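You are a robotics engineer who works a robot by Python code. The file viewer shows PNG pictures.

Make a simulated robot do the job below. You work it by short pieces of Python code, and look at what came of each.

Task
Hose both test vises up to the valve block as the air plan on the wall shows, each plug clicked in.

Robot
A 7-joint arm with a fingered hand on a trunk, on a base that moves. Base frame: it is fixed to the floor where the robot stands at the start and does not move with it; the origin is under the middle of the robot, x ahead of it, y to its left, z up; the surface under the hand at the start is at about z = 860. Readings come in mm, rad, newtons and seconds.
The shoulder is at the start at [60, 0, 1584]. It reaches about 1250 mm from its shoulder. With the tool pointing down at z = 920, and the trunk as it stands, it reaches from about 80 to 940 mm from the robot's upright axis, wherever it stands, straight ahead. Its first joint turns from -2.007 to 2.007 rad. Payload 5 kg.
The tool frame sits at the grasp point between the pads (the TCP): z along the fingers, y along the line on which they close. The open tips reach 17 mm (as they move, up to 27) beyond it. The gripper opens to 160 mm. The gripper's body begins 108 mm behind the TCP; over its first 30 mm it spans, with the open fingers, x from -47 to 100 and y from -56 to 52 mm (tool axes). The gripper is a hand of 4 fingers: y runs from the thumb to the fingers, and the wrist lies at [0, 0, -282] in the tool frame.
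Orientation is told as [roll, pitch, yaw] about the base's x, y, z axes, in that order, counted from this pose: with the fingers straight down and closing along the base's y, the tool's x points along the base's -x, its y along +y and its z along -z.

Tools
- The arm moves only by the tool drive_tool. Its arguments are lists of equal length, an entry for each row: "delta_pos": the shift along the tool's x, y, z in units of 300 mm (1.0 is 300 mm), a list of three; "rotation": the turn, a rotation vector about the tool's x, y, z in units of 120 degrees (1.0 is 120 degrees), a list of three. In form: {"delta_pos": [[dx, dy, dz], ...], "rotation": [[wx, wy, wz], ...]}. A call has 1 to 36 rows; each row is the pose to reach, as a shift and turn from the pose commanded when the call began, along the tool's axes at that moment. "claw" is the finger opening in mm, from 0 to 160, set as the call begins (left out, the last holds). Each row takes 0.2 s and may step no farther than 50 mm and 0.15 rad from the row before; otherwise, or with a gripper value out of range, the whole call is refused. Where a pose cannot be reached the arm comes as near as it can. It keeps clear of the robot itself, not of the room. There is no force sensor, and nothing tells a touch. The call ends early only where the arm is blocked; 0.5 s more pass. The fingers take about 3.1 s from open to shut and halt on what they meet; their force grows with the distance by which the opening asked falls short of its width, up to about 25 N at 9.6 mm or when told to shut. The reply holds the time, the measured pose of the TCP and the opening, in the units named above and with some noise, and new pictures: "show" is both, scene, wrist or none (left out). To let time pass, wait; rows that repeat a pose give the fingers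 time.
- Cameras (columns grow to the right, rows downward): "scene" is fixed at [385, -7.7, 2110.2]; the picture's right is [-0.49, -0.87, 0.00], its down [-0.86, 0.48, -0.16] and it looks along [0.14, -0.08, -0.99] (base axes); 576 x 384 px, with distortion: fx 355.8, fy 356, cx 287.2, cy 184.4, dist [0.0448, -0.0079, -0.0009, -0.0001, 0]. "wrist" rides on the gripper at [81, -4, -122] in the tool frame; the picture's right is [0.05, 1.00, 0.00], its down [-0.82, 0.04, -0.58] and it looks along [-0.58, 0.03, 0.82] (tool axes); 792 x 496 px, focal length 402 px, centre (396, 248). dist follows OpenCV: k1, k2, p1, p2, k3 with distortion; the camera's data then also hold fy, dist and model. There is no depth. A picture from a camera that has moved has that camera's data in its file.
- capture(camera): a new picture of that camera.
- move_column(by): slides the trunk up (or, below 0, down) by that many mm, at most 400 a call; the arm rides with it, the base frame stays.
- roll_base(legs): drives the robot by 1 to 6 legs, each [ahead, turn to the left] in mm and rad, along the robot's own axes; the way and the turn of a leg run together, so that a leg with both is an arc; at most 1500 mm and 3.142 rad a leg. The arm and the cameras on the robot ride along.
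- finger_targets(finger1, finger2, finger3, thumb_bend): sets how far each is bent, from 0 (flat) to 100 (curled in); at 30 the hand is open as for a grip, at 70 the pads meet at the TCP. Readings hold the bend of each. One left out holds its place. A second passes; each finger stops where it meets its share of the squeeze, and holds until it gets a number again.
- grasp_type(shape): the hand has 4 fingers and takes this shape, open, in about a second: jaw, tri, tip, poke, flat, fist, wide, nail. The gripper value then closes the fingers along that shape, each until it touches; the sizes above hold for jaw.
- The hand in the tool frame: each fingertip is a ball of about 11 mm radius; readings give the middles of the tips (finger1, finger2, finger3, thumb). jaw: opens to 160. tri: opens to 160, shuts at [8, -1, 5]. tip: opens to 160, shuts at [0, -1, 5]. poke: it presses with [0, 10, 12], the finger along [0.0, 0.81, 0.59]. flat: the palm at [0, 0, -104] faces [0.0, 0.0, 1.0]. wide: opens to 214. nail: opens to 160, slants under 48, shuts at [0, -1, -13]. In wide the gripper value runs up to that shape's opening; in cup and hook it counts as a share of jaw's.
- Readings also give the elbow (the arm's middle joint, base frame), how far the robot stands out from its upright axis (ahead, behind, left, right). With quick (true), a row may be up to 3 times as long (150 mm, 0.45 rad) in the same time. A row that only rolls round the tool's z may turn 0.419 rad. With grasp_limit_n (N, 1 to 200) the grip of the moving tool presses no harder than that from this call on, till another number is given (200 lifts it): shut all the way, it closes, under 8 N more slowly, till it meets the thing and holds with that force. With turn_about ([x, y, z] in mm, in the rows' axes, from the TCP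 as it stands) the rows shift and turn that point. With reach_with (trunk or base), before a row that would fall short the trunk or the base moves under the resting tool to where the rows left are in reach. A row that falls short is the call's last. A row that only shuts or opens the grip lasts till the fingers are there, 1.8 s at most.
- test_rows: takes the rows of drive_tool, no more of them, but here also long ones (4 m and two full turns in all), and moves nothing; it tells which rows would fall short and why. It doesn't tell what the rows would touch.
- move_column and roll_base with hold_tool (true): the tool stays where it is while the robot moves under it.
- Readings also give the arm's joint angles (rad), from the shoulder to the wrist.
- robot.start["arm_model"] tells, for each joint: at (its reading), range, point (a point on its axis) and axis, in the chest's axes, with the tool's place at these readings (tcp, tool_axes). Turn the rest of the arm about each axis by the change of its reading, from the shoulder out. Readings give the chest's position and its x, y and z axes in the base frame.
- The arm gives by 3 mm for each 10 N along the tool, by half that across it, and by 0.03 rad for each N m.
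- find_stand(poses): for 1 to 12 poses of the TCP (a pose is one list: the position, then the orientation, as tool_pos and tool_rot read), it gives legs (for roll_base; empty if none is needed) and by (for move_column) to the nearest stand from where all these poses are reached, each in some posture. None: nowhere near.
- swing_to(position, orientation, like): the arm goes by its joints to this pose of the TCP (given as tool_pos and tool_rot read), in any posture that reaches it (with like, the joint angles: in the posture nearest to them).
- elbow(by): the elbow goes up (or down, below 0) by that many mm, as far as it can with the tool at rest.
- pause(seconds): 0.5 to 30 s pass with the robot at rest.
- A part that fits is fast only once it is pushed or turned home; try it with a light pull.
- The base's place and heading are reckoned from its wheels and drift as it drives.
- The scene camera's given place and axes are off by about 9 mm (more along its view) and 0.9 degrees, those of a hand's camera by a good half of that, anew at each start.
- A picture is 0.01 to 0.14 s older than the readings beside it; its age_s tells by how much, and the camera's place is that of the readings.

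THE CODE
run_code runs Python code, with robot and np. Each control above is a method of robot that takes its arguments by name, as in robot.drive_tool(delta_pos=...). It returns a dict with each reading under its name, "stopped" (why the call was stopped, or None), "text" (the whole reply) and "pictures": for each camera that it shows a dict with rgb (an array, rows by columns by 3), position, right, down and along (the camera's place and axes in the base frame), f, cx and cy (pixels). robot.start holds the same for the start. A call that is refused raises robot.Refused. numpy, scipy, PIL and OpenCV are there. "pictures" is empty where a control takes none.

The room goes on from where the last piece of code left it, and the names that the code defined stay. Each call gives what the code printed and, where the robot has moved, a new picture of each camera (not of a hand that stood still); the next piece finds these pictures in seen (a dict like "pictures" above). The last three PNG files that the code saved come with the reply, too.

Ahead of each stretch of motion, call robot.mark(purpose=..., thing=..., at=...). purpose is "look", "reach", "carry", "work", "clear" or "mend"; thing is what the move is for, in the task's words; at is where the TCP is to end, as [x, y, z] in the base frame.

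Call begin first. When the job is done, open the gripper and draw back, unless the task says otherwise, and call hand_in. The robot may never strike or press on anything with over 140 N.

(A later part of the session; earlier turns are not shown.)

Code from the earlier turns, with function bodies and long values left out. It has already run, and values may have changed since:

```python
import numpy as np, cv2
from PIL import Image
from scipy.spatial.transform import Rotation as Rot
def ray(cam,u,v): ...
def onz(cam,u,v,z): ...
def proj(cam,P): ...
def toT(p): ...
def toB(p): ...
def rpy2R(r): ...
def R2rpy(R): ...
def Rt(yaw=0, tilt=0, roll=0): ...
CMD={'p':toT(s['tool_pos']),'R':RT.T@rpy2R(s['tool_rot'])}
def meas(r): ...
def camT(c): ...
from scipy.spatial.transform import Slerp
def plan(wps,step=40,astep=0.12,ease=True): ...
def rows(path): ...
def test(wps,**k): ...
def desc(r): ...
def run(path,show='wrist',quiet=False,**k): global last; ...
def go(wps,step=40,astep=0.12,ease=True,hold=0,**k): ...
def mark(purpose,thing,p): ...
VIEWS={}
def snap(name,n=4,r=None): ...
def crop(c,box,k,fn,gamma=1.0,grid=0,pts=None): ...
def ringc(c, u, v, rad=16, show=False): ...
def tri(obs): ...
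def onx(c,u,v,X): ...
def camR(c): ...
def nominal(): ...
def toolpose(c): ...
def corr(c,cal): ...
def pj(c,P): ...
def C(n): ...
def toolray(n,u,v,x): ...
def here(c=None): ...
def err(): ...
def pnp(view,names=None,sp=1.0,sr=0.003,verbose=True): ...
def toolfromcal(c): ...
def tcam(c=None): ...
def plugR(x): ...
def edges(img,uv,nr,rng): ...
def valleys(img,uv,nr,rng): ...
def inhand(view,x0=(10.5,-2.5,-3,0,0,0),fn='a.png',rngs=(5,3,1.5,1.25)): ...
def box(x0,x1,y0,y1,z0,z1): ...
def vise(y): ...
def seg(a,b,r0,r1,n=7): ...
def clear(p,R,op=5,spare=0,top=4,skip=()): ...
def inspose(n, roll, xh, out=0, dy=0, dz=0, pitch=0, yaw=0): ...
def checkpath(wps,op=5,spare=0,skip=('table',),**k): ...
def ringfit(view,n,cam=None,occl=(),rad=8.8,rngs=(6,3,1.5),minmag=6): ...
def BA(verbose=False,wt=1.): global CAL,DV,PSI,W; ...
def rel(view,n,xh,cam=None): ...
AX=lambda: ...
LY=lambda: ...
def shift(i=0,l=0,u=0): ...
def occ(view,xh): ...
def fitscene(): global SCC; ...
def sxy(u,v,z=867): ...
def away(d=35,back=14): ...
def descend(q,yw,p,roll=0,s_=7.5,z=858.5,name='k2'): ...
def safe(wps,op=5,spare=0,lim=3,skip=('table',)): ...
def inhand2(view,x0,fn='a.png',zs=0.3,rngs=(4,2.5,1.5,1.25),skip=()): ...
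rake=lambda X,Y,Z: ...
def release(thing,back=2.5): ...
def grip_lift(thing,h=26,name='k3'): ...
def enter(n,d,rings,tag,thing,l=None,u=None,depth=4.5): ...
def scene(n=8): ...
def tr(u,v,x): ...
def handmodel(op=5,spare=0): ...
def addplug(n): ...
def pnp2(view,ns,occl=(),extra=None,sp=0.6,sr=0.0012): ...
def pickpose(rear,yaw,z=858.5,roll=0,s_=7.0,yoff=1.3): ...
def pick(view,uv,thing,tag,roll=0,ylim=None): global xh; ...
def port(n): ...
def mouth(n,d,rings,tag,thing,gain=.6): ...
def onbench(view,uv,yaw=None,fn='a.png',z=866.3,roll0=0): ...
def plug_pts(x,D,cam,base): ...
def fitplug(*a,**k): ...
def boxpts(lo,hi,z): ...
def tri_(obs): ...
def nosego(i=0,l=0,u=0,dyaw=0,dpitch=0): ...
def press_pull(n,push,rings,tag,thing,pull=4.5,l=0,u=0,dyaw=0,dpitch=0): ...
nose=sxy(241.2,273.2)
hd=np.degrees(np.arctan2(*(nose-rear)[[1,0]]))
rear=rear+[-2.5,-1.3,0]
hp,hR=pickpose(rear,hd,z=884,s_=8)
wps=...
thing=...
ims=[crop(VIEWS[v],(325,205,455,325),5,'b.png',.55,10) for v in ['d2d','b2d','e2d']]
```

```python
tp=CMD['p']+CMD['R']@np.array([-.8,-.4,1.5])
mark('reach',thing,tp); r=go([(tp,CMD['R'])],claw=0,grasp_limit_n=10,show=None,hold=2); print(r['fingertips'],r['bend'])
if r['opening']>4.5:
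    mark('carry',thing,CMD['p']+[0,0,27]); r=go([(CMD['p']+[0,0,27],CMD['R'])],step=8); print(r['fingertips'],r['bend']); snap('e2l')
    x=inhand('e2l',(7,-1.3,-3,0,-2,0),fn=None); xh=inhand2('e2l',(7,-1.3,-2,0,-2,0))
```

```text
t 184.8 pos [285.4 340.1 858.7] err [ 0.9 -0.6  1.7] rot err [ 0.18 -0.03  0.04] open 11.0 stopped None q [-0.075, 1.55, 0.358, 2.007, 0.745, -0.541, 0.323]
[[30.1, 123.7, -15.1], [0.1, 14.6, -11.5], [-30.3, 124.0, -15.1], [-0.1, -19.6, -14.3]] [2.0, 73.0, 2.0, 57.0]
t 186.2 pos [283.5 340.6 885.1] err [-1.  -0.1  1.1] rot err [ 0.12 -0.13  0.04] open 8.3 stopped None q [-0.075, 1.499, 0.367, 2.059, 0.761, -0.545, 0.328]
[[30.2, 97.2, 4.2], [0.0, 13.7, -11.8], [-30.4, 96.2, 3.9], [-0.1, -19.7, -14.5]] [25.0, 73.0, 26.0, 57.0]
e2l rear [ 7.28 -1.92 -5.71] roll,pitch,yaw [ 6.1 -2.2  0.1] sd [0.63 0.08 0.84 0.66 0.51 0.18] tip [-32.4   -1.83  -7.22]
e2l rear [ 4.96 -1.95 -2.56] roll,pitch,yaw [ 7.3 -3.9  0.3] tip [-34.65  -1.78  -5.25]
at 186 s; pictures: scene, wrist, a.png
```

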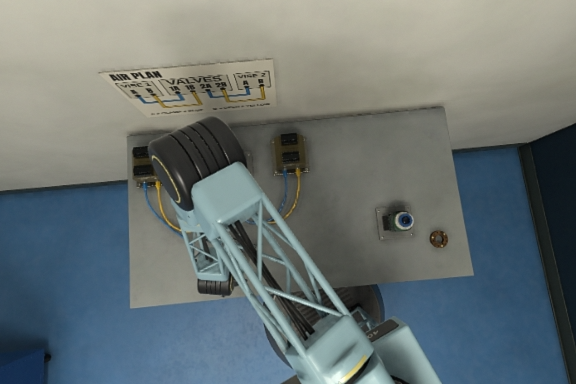

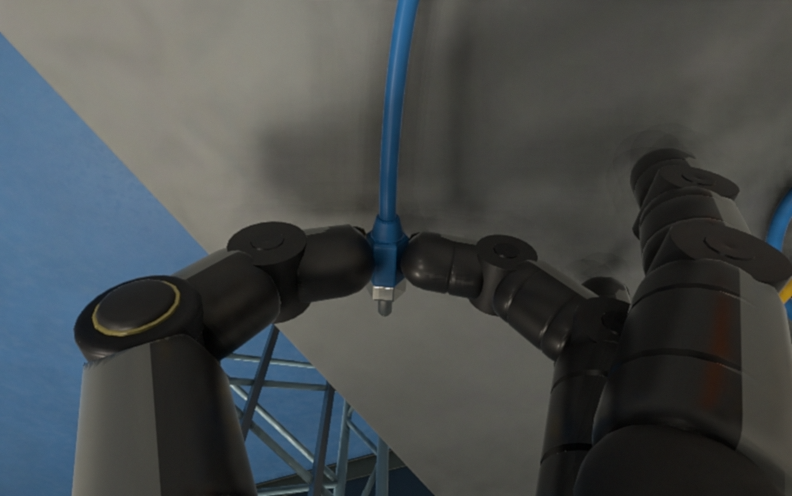

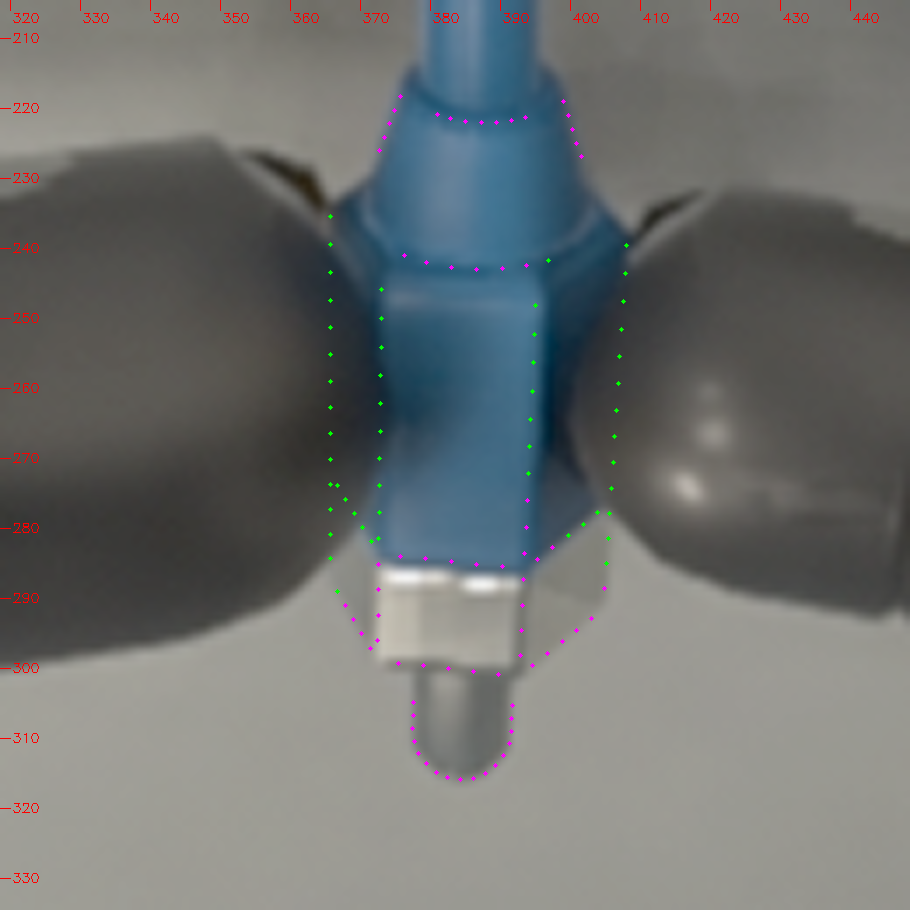

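```python
xh=x.copy(); thing='blue hose plug to valve port 1A'
mark('carry',thing,inspose('1A',-6,xh,out=20)[0])
r=go([((298,345,908),Rt(-110,0,0)),((320,350,935),Rt(-97,0,0))],step=18,astep=.08,claw=0,grasp_limit_n=25); c=snap('e3'); print(r['fingertips'],r['bend'])
x=inhand('e3',xh); x2=inhand2('e3',xh,fn=None)
crop(scene(),(110,120,380,310),5,'b.png',.8,20)
```

```text
t 188.0 pos [317.8 350.4 934.5] err [-2.2  0.4 -0.5] rot err [-0.05  0.06 -0.07] open 4.2 stopped None q [-0.19, 1.333, 0.251, 2.094, 0.731, -0.368, 0.098]
[[30.5, 95.0, 3.8], [0.7, 10.7, -11.8], [-31.0, 95.7, 4.0], [0.6, -17.4, -13.5]] [26.0, 74.0, 27.0, 58.0]
e3 rear [ 8.8  -2.09 -4.59] roll,pitch,yaw [1.2 0.6 0.2] sd [0.8  0.12 1.11 1.08 0.62 0.25] tip [-30.9   -1.96  -4.21]
e3 rear [ 7.01 -2.09 -2.2 ] roll,pitch,yaw [ 0.5 -0.6  0.1] tip [-32.69  -2.    -2.59]
at 188 s; pictures: scene, wrist, a.png, b.png
```

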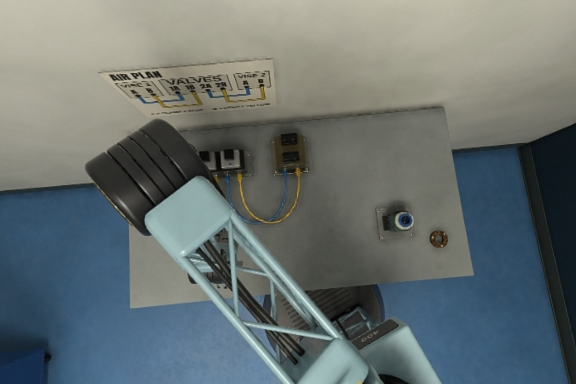

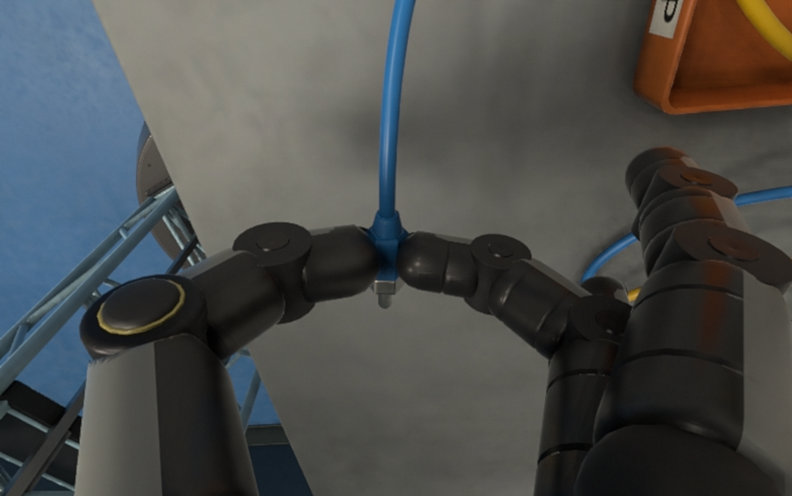

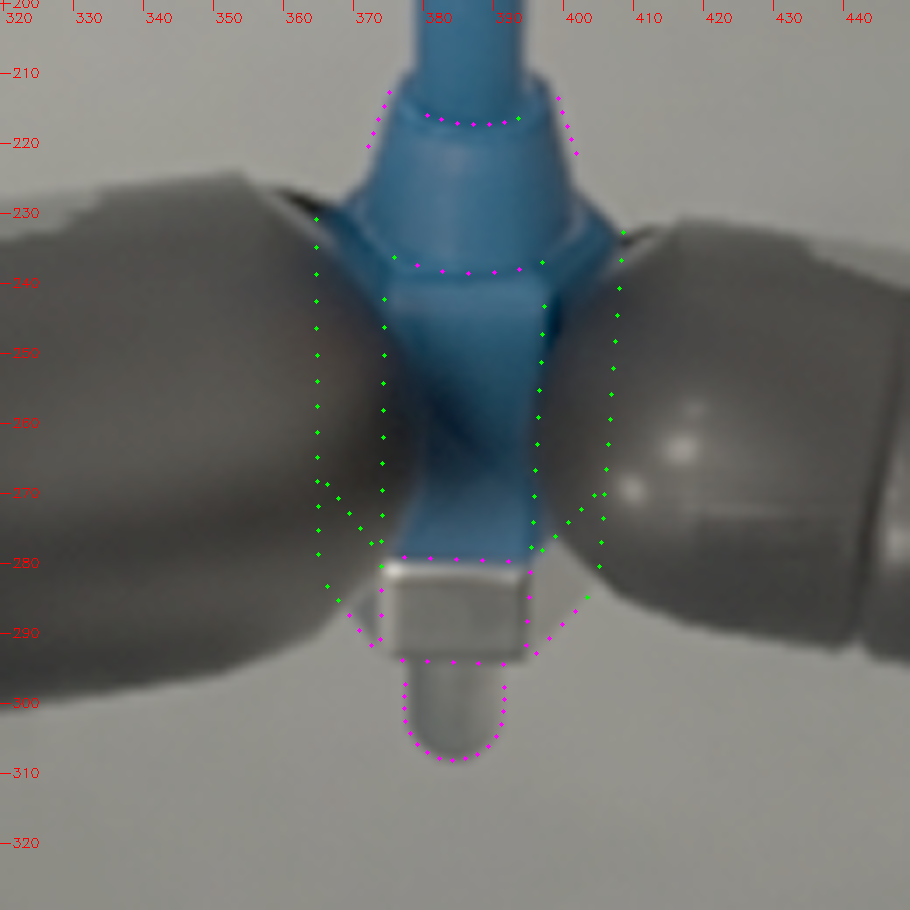

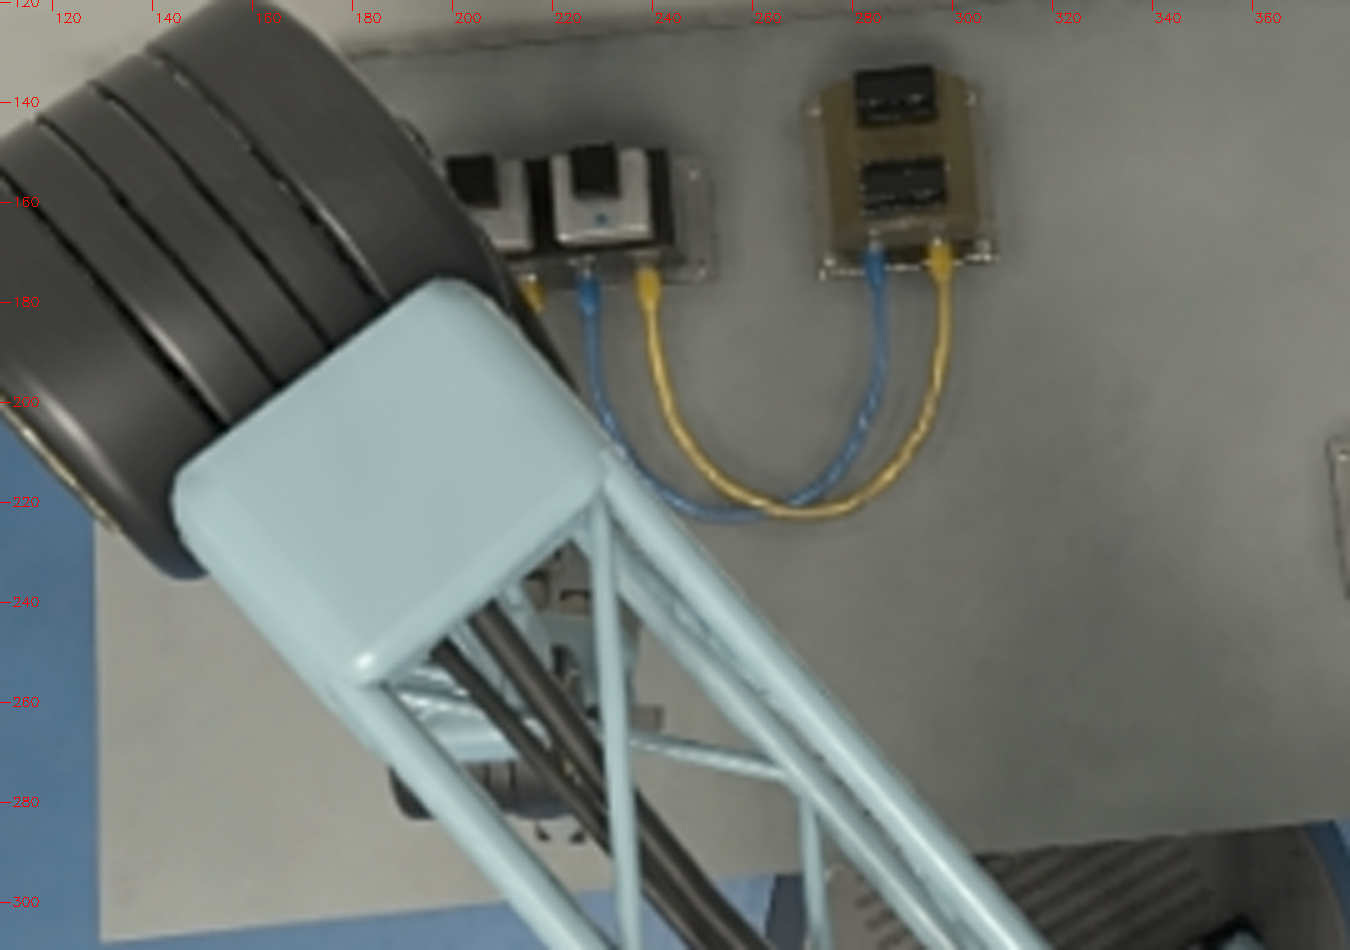

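```python
xh=x2.copy()
_hm=handmodel
def handmodel(op=5,spare=0):
    if spare!=2: return _hm(op,spare)
    S=_hm(op,0); S['f3']=_hm(op,1)['f3']; return S
for roll in (-5,-7,-9,-11,-13):
    print(roll,[clear(*inspose('1A',roll,xh,out=o),5,2,top=3) for o in (0,20)])
p,R=inspose('1A',-10,xh,out=19.5)
wps=[((395,355,992),Rt(-58,0,-3)),((500,396,988),Rt(-20,0,-7)),(p+[-4,0,38],R),(p,R)]
print(safe(wps,spare=2))
```

```text
-5 [[(-0.7, 'thumb', 'plug1B'), (4.9, 'thumb', 'hose1B'), (5.8, 'thumb', 'vb')], [(2.5, 'thumb', 'hose1B'), (3.3, 'thumb', 'plug1B'), (15.6, 'f1', 'hoseV1B')]]
-7 [[(0.4, 'thumb', 'plug1B'), (5.9, 'thumb', 'hose1B'), (5.9, 'thumb', 'vb')], [(3.7, 'thumb', 'hose1B'), (4.2, 'thumb', 'plug1B'), (15.6, 'f1', 'hoseV1B')]]
-9 [[(1.6, 'thumb', 'plug1B'), (6.0, 'thumb', 'vb'), (7.0, 'thumb', 'hose1B')], [(4.9, 'thumb', 'hose1B'), (5.1, 'thumb', 'plug1B'), (12.4, 'f3', 'table')]]
-11 [[(2.7, 'thumb', 'plug1B'), (6.1, 'thumb', 'vb'), (8.1, 'thumb', 'hose1B')], [(6.0, 'thumb', 'hose1B'), (6.1, 'thumb', 'plug1B'), (9.2, 'f3', 'table')]]
-13 [[(3.7, 'thumb', 'plug1B'), (5.9, 'f3', 'table'), (6.1, 'thumb', 'vb')], [(5.9, 'f3', 'table'), (6.9, 'thumb', 'plug1B'), (7.2, 'thumb', 'hose1B')]]
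clearance [(5.3, ('thumb', 'plug1B')), (5.4, ('thumb', 'hose1B')), (14.7, ('f3', 'V1plate')), (15.9, ('f1', 'hoseV1B'))] every row is in reach
True
at 188 s; pictures: scene, wrist
```

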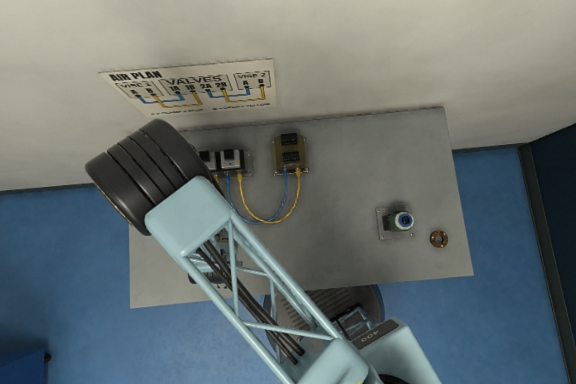

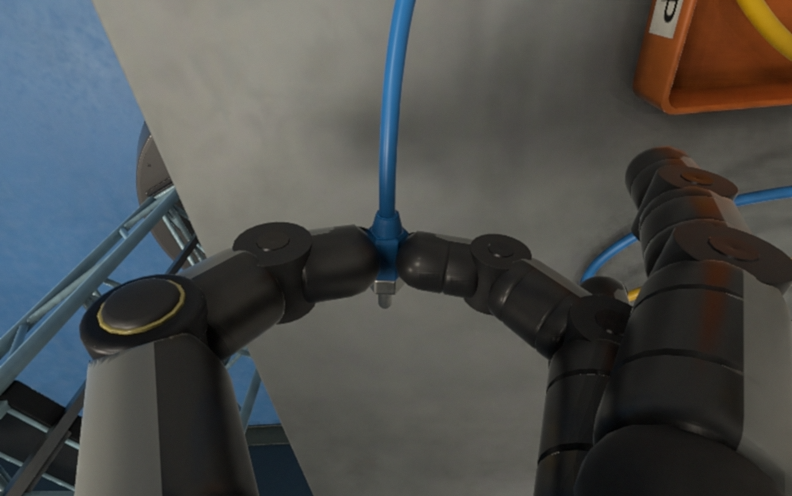

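```python
p,R=inspose('1A',-9,xh,out=19.5)
wps=[((395,355,992),Rt(-58,0,-3)),((500,396,988),Rt(-20,0,-7)),(p+[-4,0,38],R)]
if safe(wps+[(p,R)],spare=2):
    mark('carry',thing,p)
    last=r=robot.finger_targets(finger1=0); print(r['fingertips'],r['bend'],r['opening'])
    path=plan(wps,step=32,astep=.11,ease=False)
    first=[(CMD['p']+(path[0][0]-CMD['p'])*.45,Slerp([0,1],Rot.from_matrix([CMD['R'],path[0][1]]))(.45).as_matrix())]
    tail=[(p+[-1.5,0,20],R),(p+[-.5,0,8],R),(p,R)]
    r=run(first+path+tail); c=snap('e4'); print(r['fingertips'],r['bend'])
    x=inhand('e4',xh,fn=None); xh=inhand2('e4',xh)
    cam=pnp2('e4',['1A'],occ('e4',xh)); d,a=rel('e4','1A',xh,cam)
    crop(scene(),(110,120,330,300),6,'b.png',.8,20)
```

```text
clearance [(4.9, ('thumb', 'hose1B')), (4.9, ('thumb', 'plug1B')), (15.1, ('f3', 'V1plate')), (15.8, ('f1', 'hoseV1B'))] every row is in reach
[[30.4, 123.2, -14.1], [0.7, 10.7, -11.8], [-31.0, 95.7, 4.0], [0.6, -17.4, -13.5]] [3.0, 74.0, 27.0, 58.0] 128.9
t 193.4 pos [574.1 421.  903.2] err [0.2 0.4 1.7] rot err [ 0.06 -0.02 -0.28] open 131.0 stopped None q [-0.358, 1.436, -0.108, 1.401, -0.002, 0.419, -0.813]
[[30.0, 125.7, -16.4], [0.7, 10.7, -11.8], [-31.0, 95.7, 4.0], [0.6, -17.4, -13.5]] [1.0, 74.0, 27.0, 58.0]
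e4 rear [ 7.58 -1.89 -2.62] roll,pitch,yaw [ 0.3 -1.2 -0. ] sd [0.78 0.09 1.07 1.08 0.72 0.21] tip [-32.12  -1.9   -3.42]
e4 rear [ 7.16 -1.94 -2.03] roll,pitch,yaw [ 0.  -1.5  0.1] tip [-32.52  -1.89  -3.1 ]
  ring 1A [384.7 315.5] [-0.17 -0.03  8.76] 40 0.02
  pnp [0.14 0.08 0.25] [-0.    0.01 -0.  ] {'1A': [0.0, 0.0]}
e4 tool [573.58 420.55 902.61] tool-cmd [-0.28 -0.09  1.07] nose rel. port (in,left,up) [-6.56 -0.04  1.55] axis yaw,up deg [-0.1  1. ]
at 193 s; pictures: scene, wrist, a.png, b.png
```

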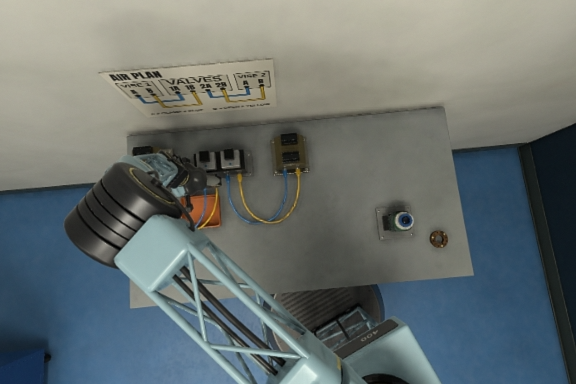

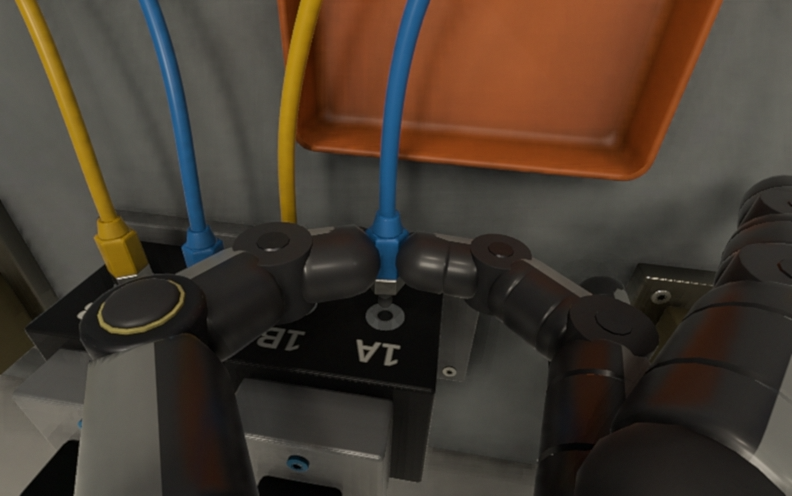

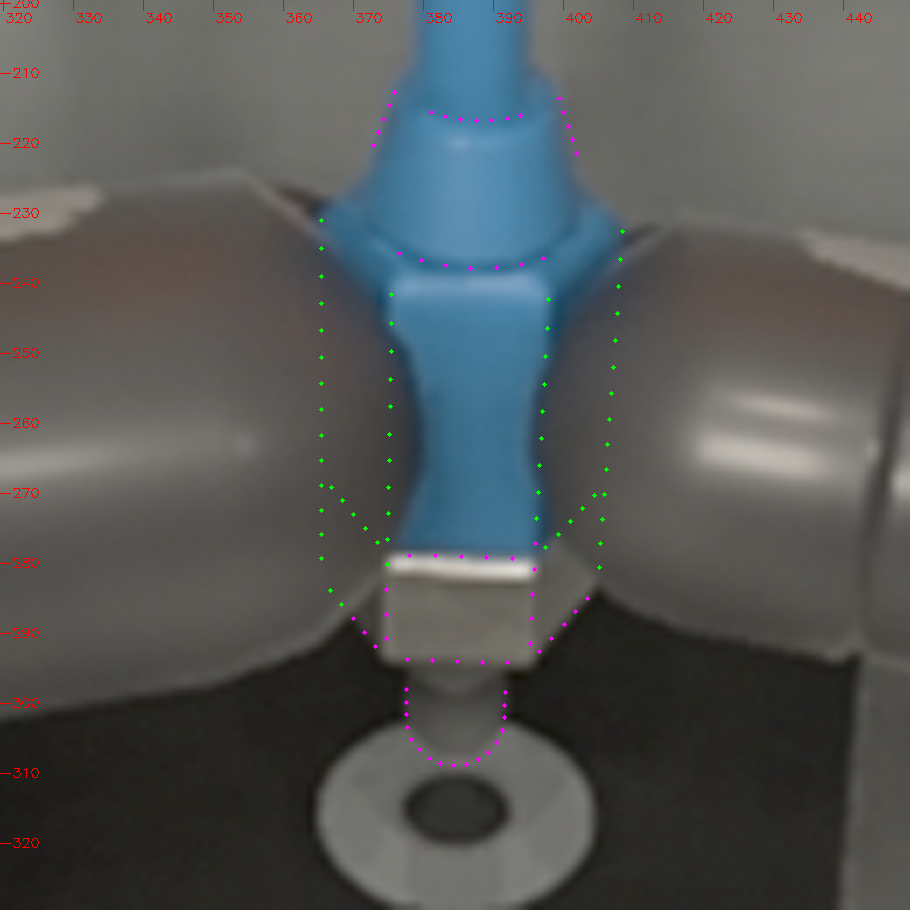

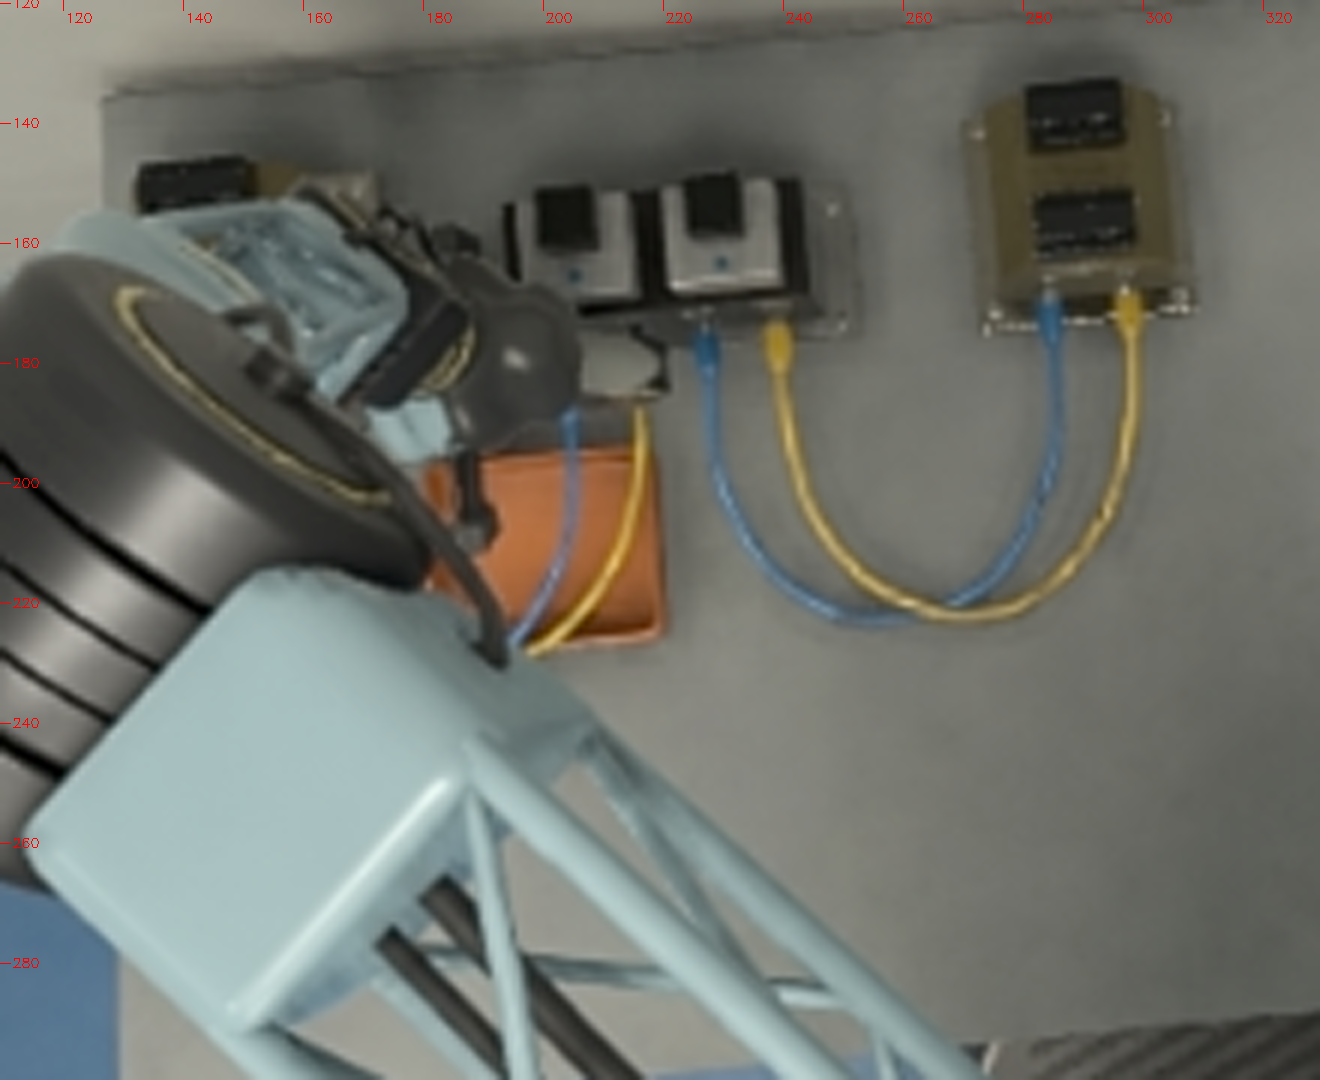

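```python
w=nosego(4.0,-.4,-1.2,0,.8)
mark('work',thing,w[0]+AX()*16)
r=go([w],step=4.5,astep=.03); c=snap('e5')
cam=pnp2('e5',['1A'],occ('e5',xh)); d,a=rel('e5','1A',xh,cam); crop(c,(310,200,470,350),6,'c.png',.6,10)
if abs(d[1])<1.0 and abs(d[2])<1.0:
    d,over=enter('1A',d,['1A'],'e6',thing); print(d,over)
```

```text
t 194.1 pos [578.8 419.9 901.5] err [ 1.  -0.3  0.7] rot err [ 0.18 -0.08 -0.22] open 131.0 stopped None q [-0.34, 1.442, -0.098, 1.381, -0.003, 0.44, -0.827]
  ring 1A [385.9 310.1] [-0.58  0.19  8.73] 40 0.02
  pnp [ 0.53 -0.04  0.05] [ 0.    0.02 -0.  ] {'1A': [0.01, -0.0]}
e5 tool [578.57 419.83 901.31] tool-cmd [ 0.74 -0.45  0.52] nose rel. port (in,left,up) [-1.53 -0.78 -0.17] axis yaw,up deg [-0.1  0.2]
t 195.0 pos [583.2 420.5 900.8] err [-0.7 -0.3 -0.1] rot err [ 0.07 -0.08 -0.22] open 131.0 stopped None q [-0.337, 1.445, -0.098, 1.367, -0.005, 0.45, -0.829]
  ring 1A [384.4 302.1] [-0.88 -0.58  8.69] 36 0.02
  pnp [ 0.67  0.4  -0.2 ] [-0.02  0.02 -0.  ] {'1A': [0.08, 0.06]}
e6 tool [583.59 420.54 900.74] tool-cmd [-0.27 -0.25 -0.16] nose rel. port (in,left,up) [ 3.49 -0.1  -0.76] axis yaw,up deg [-0.1  0.2]
[ 3.4889324  -0.10276002 -0.75627086] 0.2724963724669225
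at 195 s; pictures: scene, wrist, c.png, a.png
```

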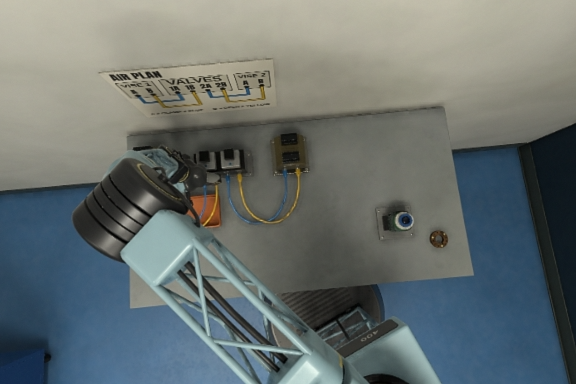

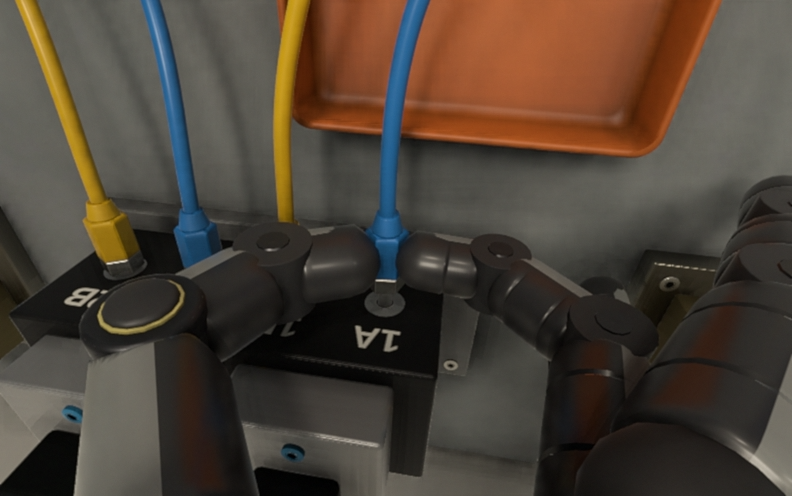

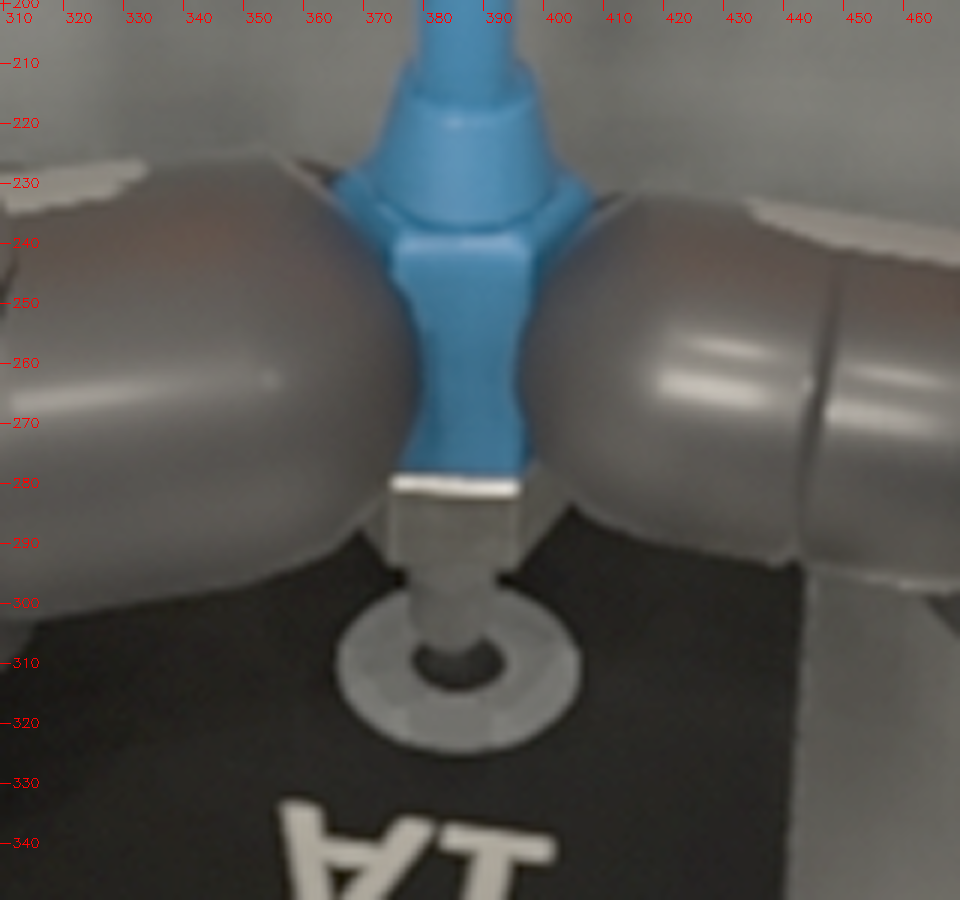

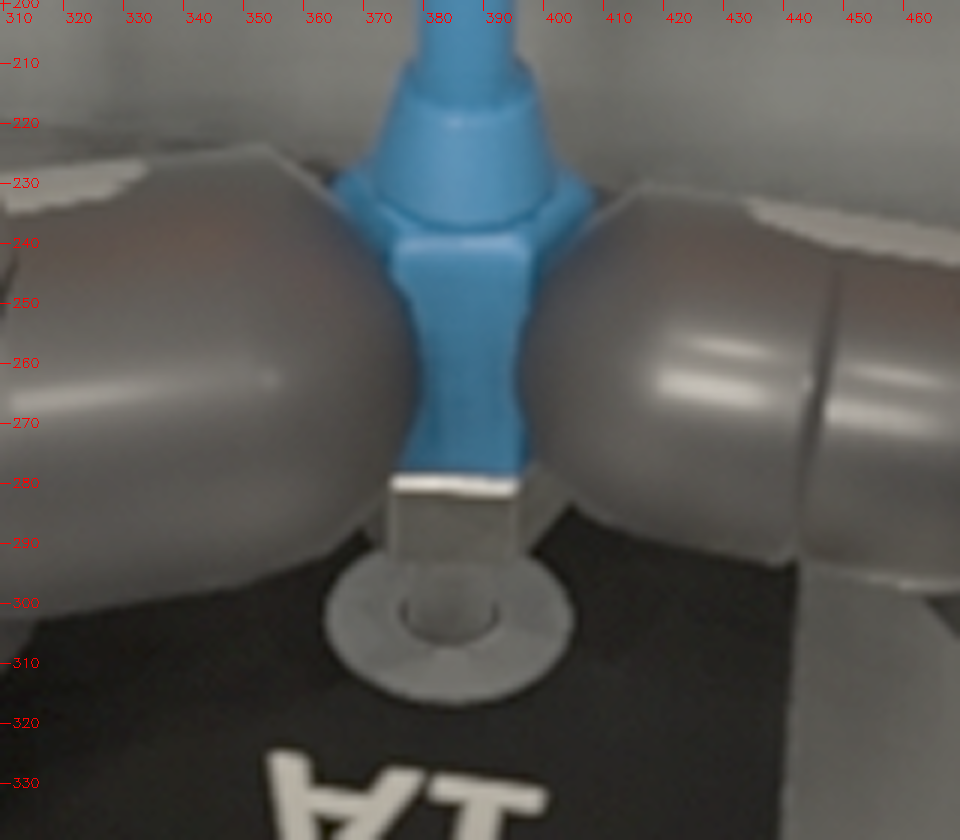

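```python
ok=press_pull('1A',13.5-d[0]-over+6.5,[],'e7',thing,u=.3)
```

```text
t 196.7 pos [594.4 421.1 901.3] err [-5.7  0.2  0.1] rot err [-0.16  0.21 -0.16] open 130.9 stopped None q [-0.325, 1.457, -0.096, 1.33, -0.01, 0.482, -0.838]
  pnp [0. 0. 0.] [0. 0. 0.] {}
e7a tool [594.69 420.33 901.72] tool-cmd [-5.41 -0.58  0.52] nose rel. port (in,left,up) [14.6  -0.33  0.09] axis yaw,up deg [ 0. -0.]
overtravel 5.4
t 197.6 pos [594.  420.9 901.3] err [3.8 0.1 0.1] rot err [ 0.12 -0.08 -0.05] open 130.8 stopped None q [-0.328, 1.452, -0.098, 1.342, -0.012, 0.466, -0.836]
  pnp [0. 0. 0.] [0. 0. 0.] {}
e7b tool [594.38 420.63 901.26] tool-cmd [ 4.2  -0.2   0.06] nose rel. port (in,left,up) [14.28 -0.01 -0.18] axis yaw,up deg [0.  0.3]
[[30.0, 125.7, -16.4], [0.7, 10.7, -11.8], [-31.0, 95.7, 4.0], [0.0, -17.8, -14.2]]
at 198 s; pictures: scene, wrist, b.png
```

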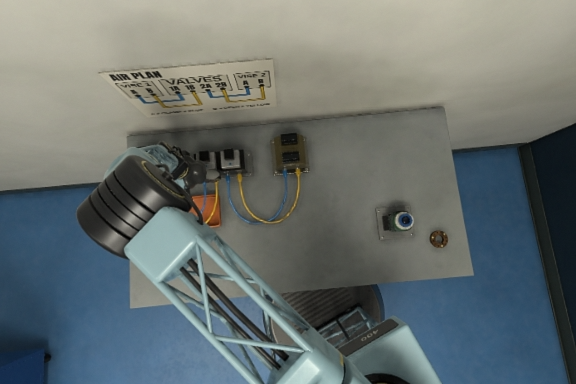

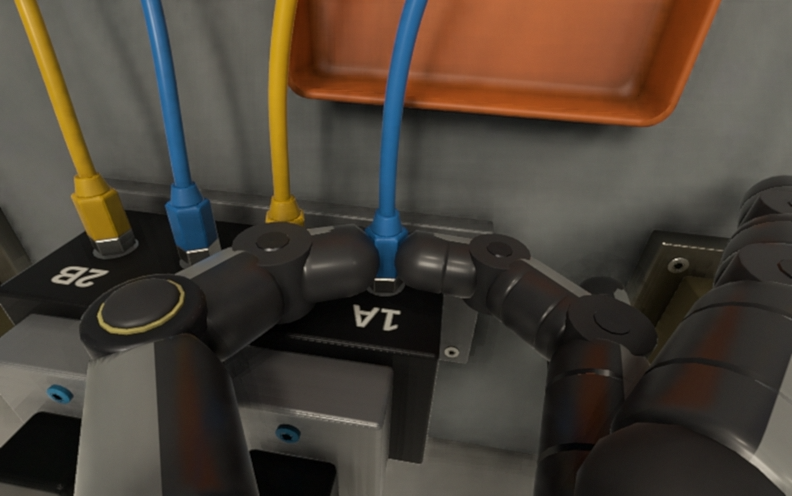

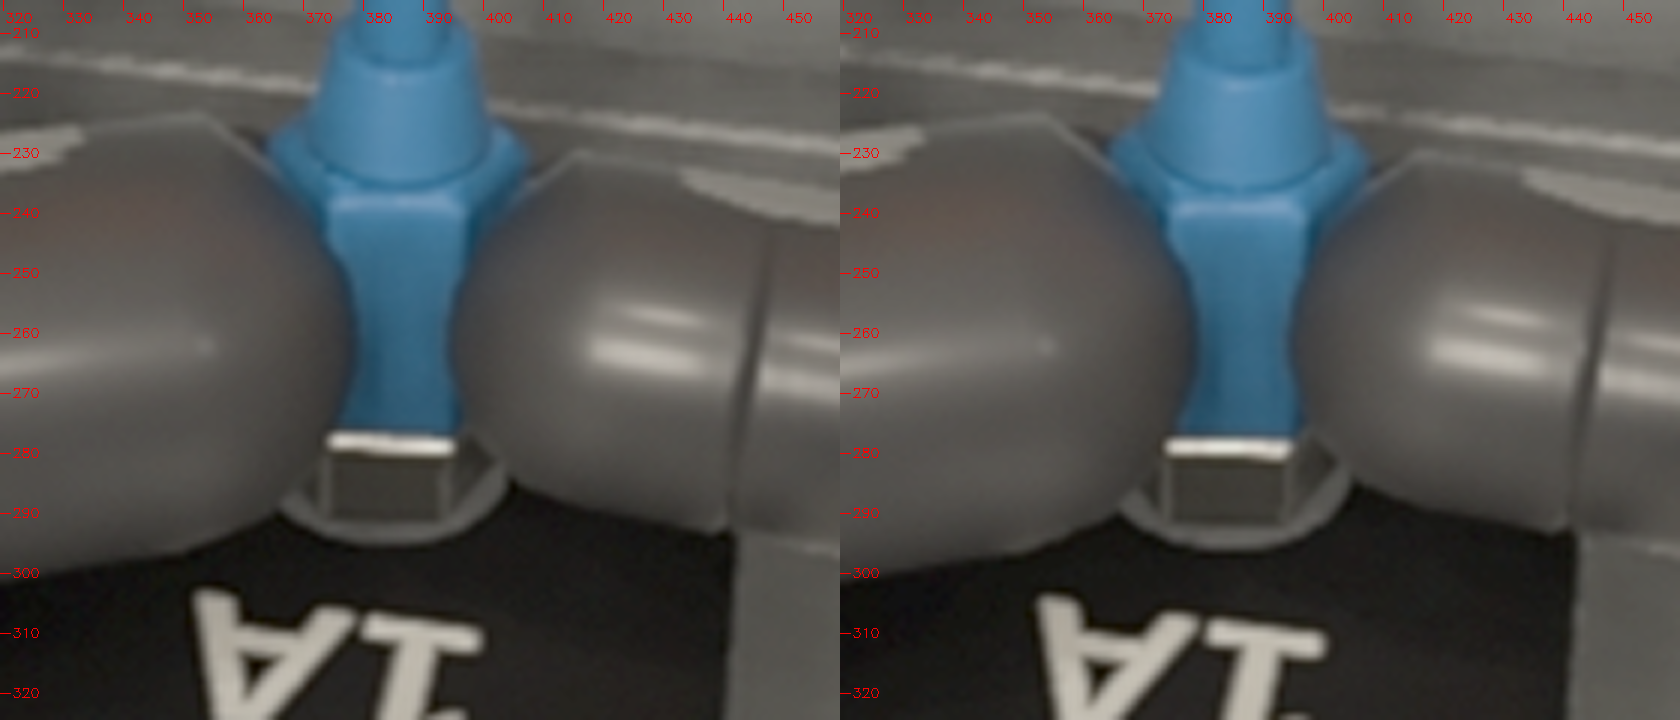

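```python
addplug('1A')
p0=shift(2.5); R_=CMD['R']
w1=[(p0-R_[:,2]*16-AX()*9,R_),(p0+[-32,-2,52],Rt(0,0,-6))]
w2=[((505,395,1020),Rt(0,0,-2)),((440,350,1080),Rt(0,0,0))]
for w in w1: print(clear(*w,20,0,top=3))
print(safe(w1+w2,op=20,spare=2,lim=2))
release('blue hose plug in valve port 1A')
mark('clear','blue hose plug in valve port 1A',w2[-1][0])
path=plan(w1+w2,step=26,astep=.1)
k=next(i for i,(pp,_) in enumerate(path) if pp[2]>955)+1
r=run(path[:k],show=None); print(r['fingertips'])
r=run(path[k:]+[path[-1]]*3,claw=160,grasp_limit_n=200); c=snap('fin'); print(r['fingertips'],r['opening'])
crop(c,(0,0,792,496),2.4,'a.png',.7)
crop(scene(),(100,100,480,320),5,'b.png',.8,20)
```

```text
[(-7.2, 'f3', 'V1body'), (1.3, 'f3', 'V1b2'), (8.9, 'f3', 'V1b3')]
[(17.7, 'f3', 'V1b2'), (17.9, 'f3', 'V1body'), (21.3, 'f3', 'V1b3')]
clearance [(5.9, ('thumb', 'plug1A')), (7.5, ('f2', 'plug1A')), (7.5, ('thumb', 'plug1B')), (9.5, ('thumb', 'hose1A'))] every row is in reach
True
t 198.7 pos [593.  421.8 900.9] err [ 0.3  0.9 -0.3] rot err [ 0.01 -0.02  0.18] open 16.2 stopped None q [-0.326, 1.454, -0.096, 1.34, -0.012, 0.469, -0.838]
nail [[30.0, 125.7, -16.4], [-0.2, 18.4, -11.4], [-29.5, 106.2, 0.4], [0.3, -24.3, -14.0]] [1.0, 71.0, 17.0, 54.0]
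t 199.8 pos [559.4 419.8 956. ] err [0.2 1.3 0.8] rot err [0.1  0.06 0.04] open 20.0 stopped None q [-0.333, 1.309, -0.073, 1.566, -0.01, 0.335, -0.829]
[[30.4, 125.2, -15.6], [0.3, 19.5, -12.4], [-29.6, 124.4, -14.3], [0.4, -23.2, -14.4]]
t 202.3 pos [ 437.9  351.9 1080.5] err [-2.1  1.9  0.5] rot err [ 0.11 -0.06  0.04] open 160.0 stopped None q [-0.284, 0.983, 0.002, 2.114, -0.028, 0.04, -0.84]
[[30.3, 124.0, -15.0], [0.0, 91.2, 6.6], [-29.8, 122.7, -13.3], [-0.1, -91.6, 4.4]] 160.0
at 202 s; pictures: scene, wrist, a.png, b.png
```

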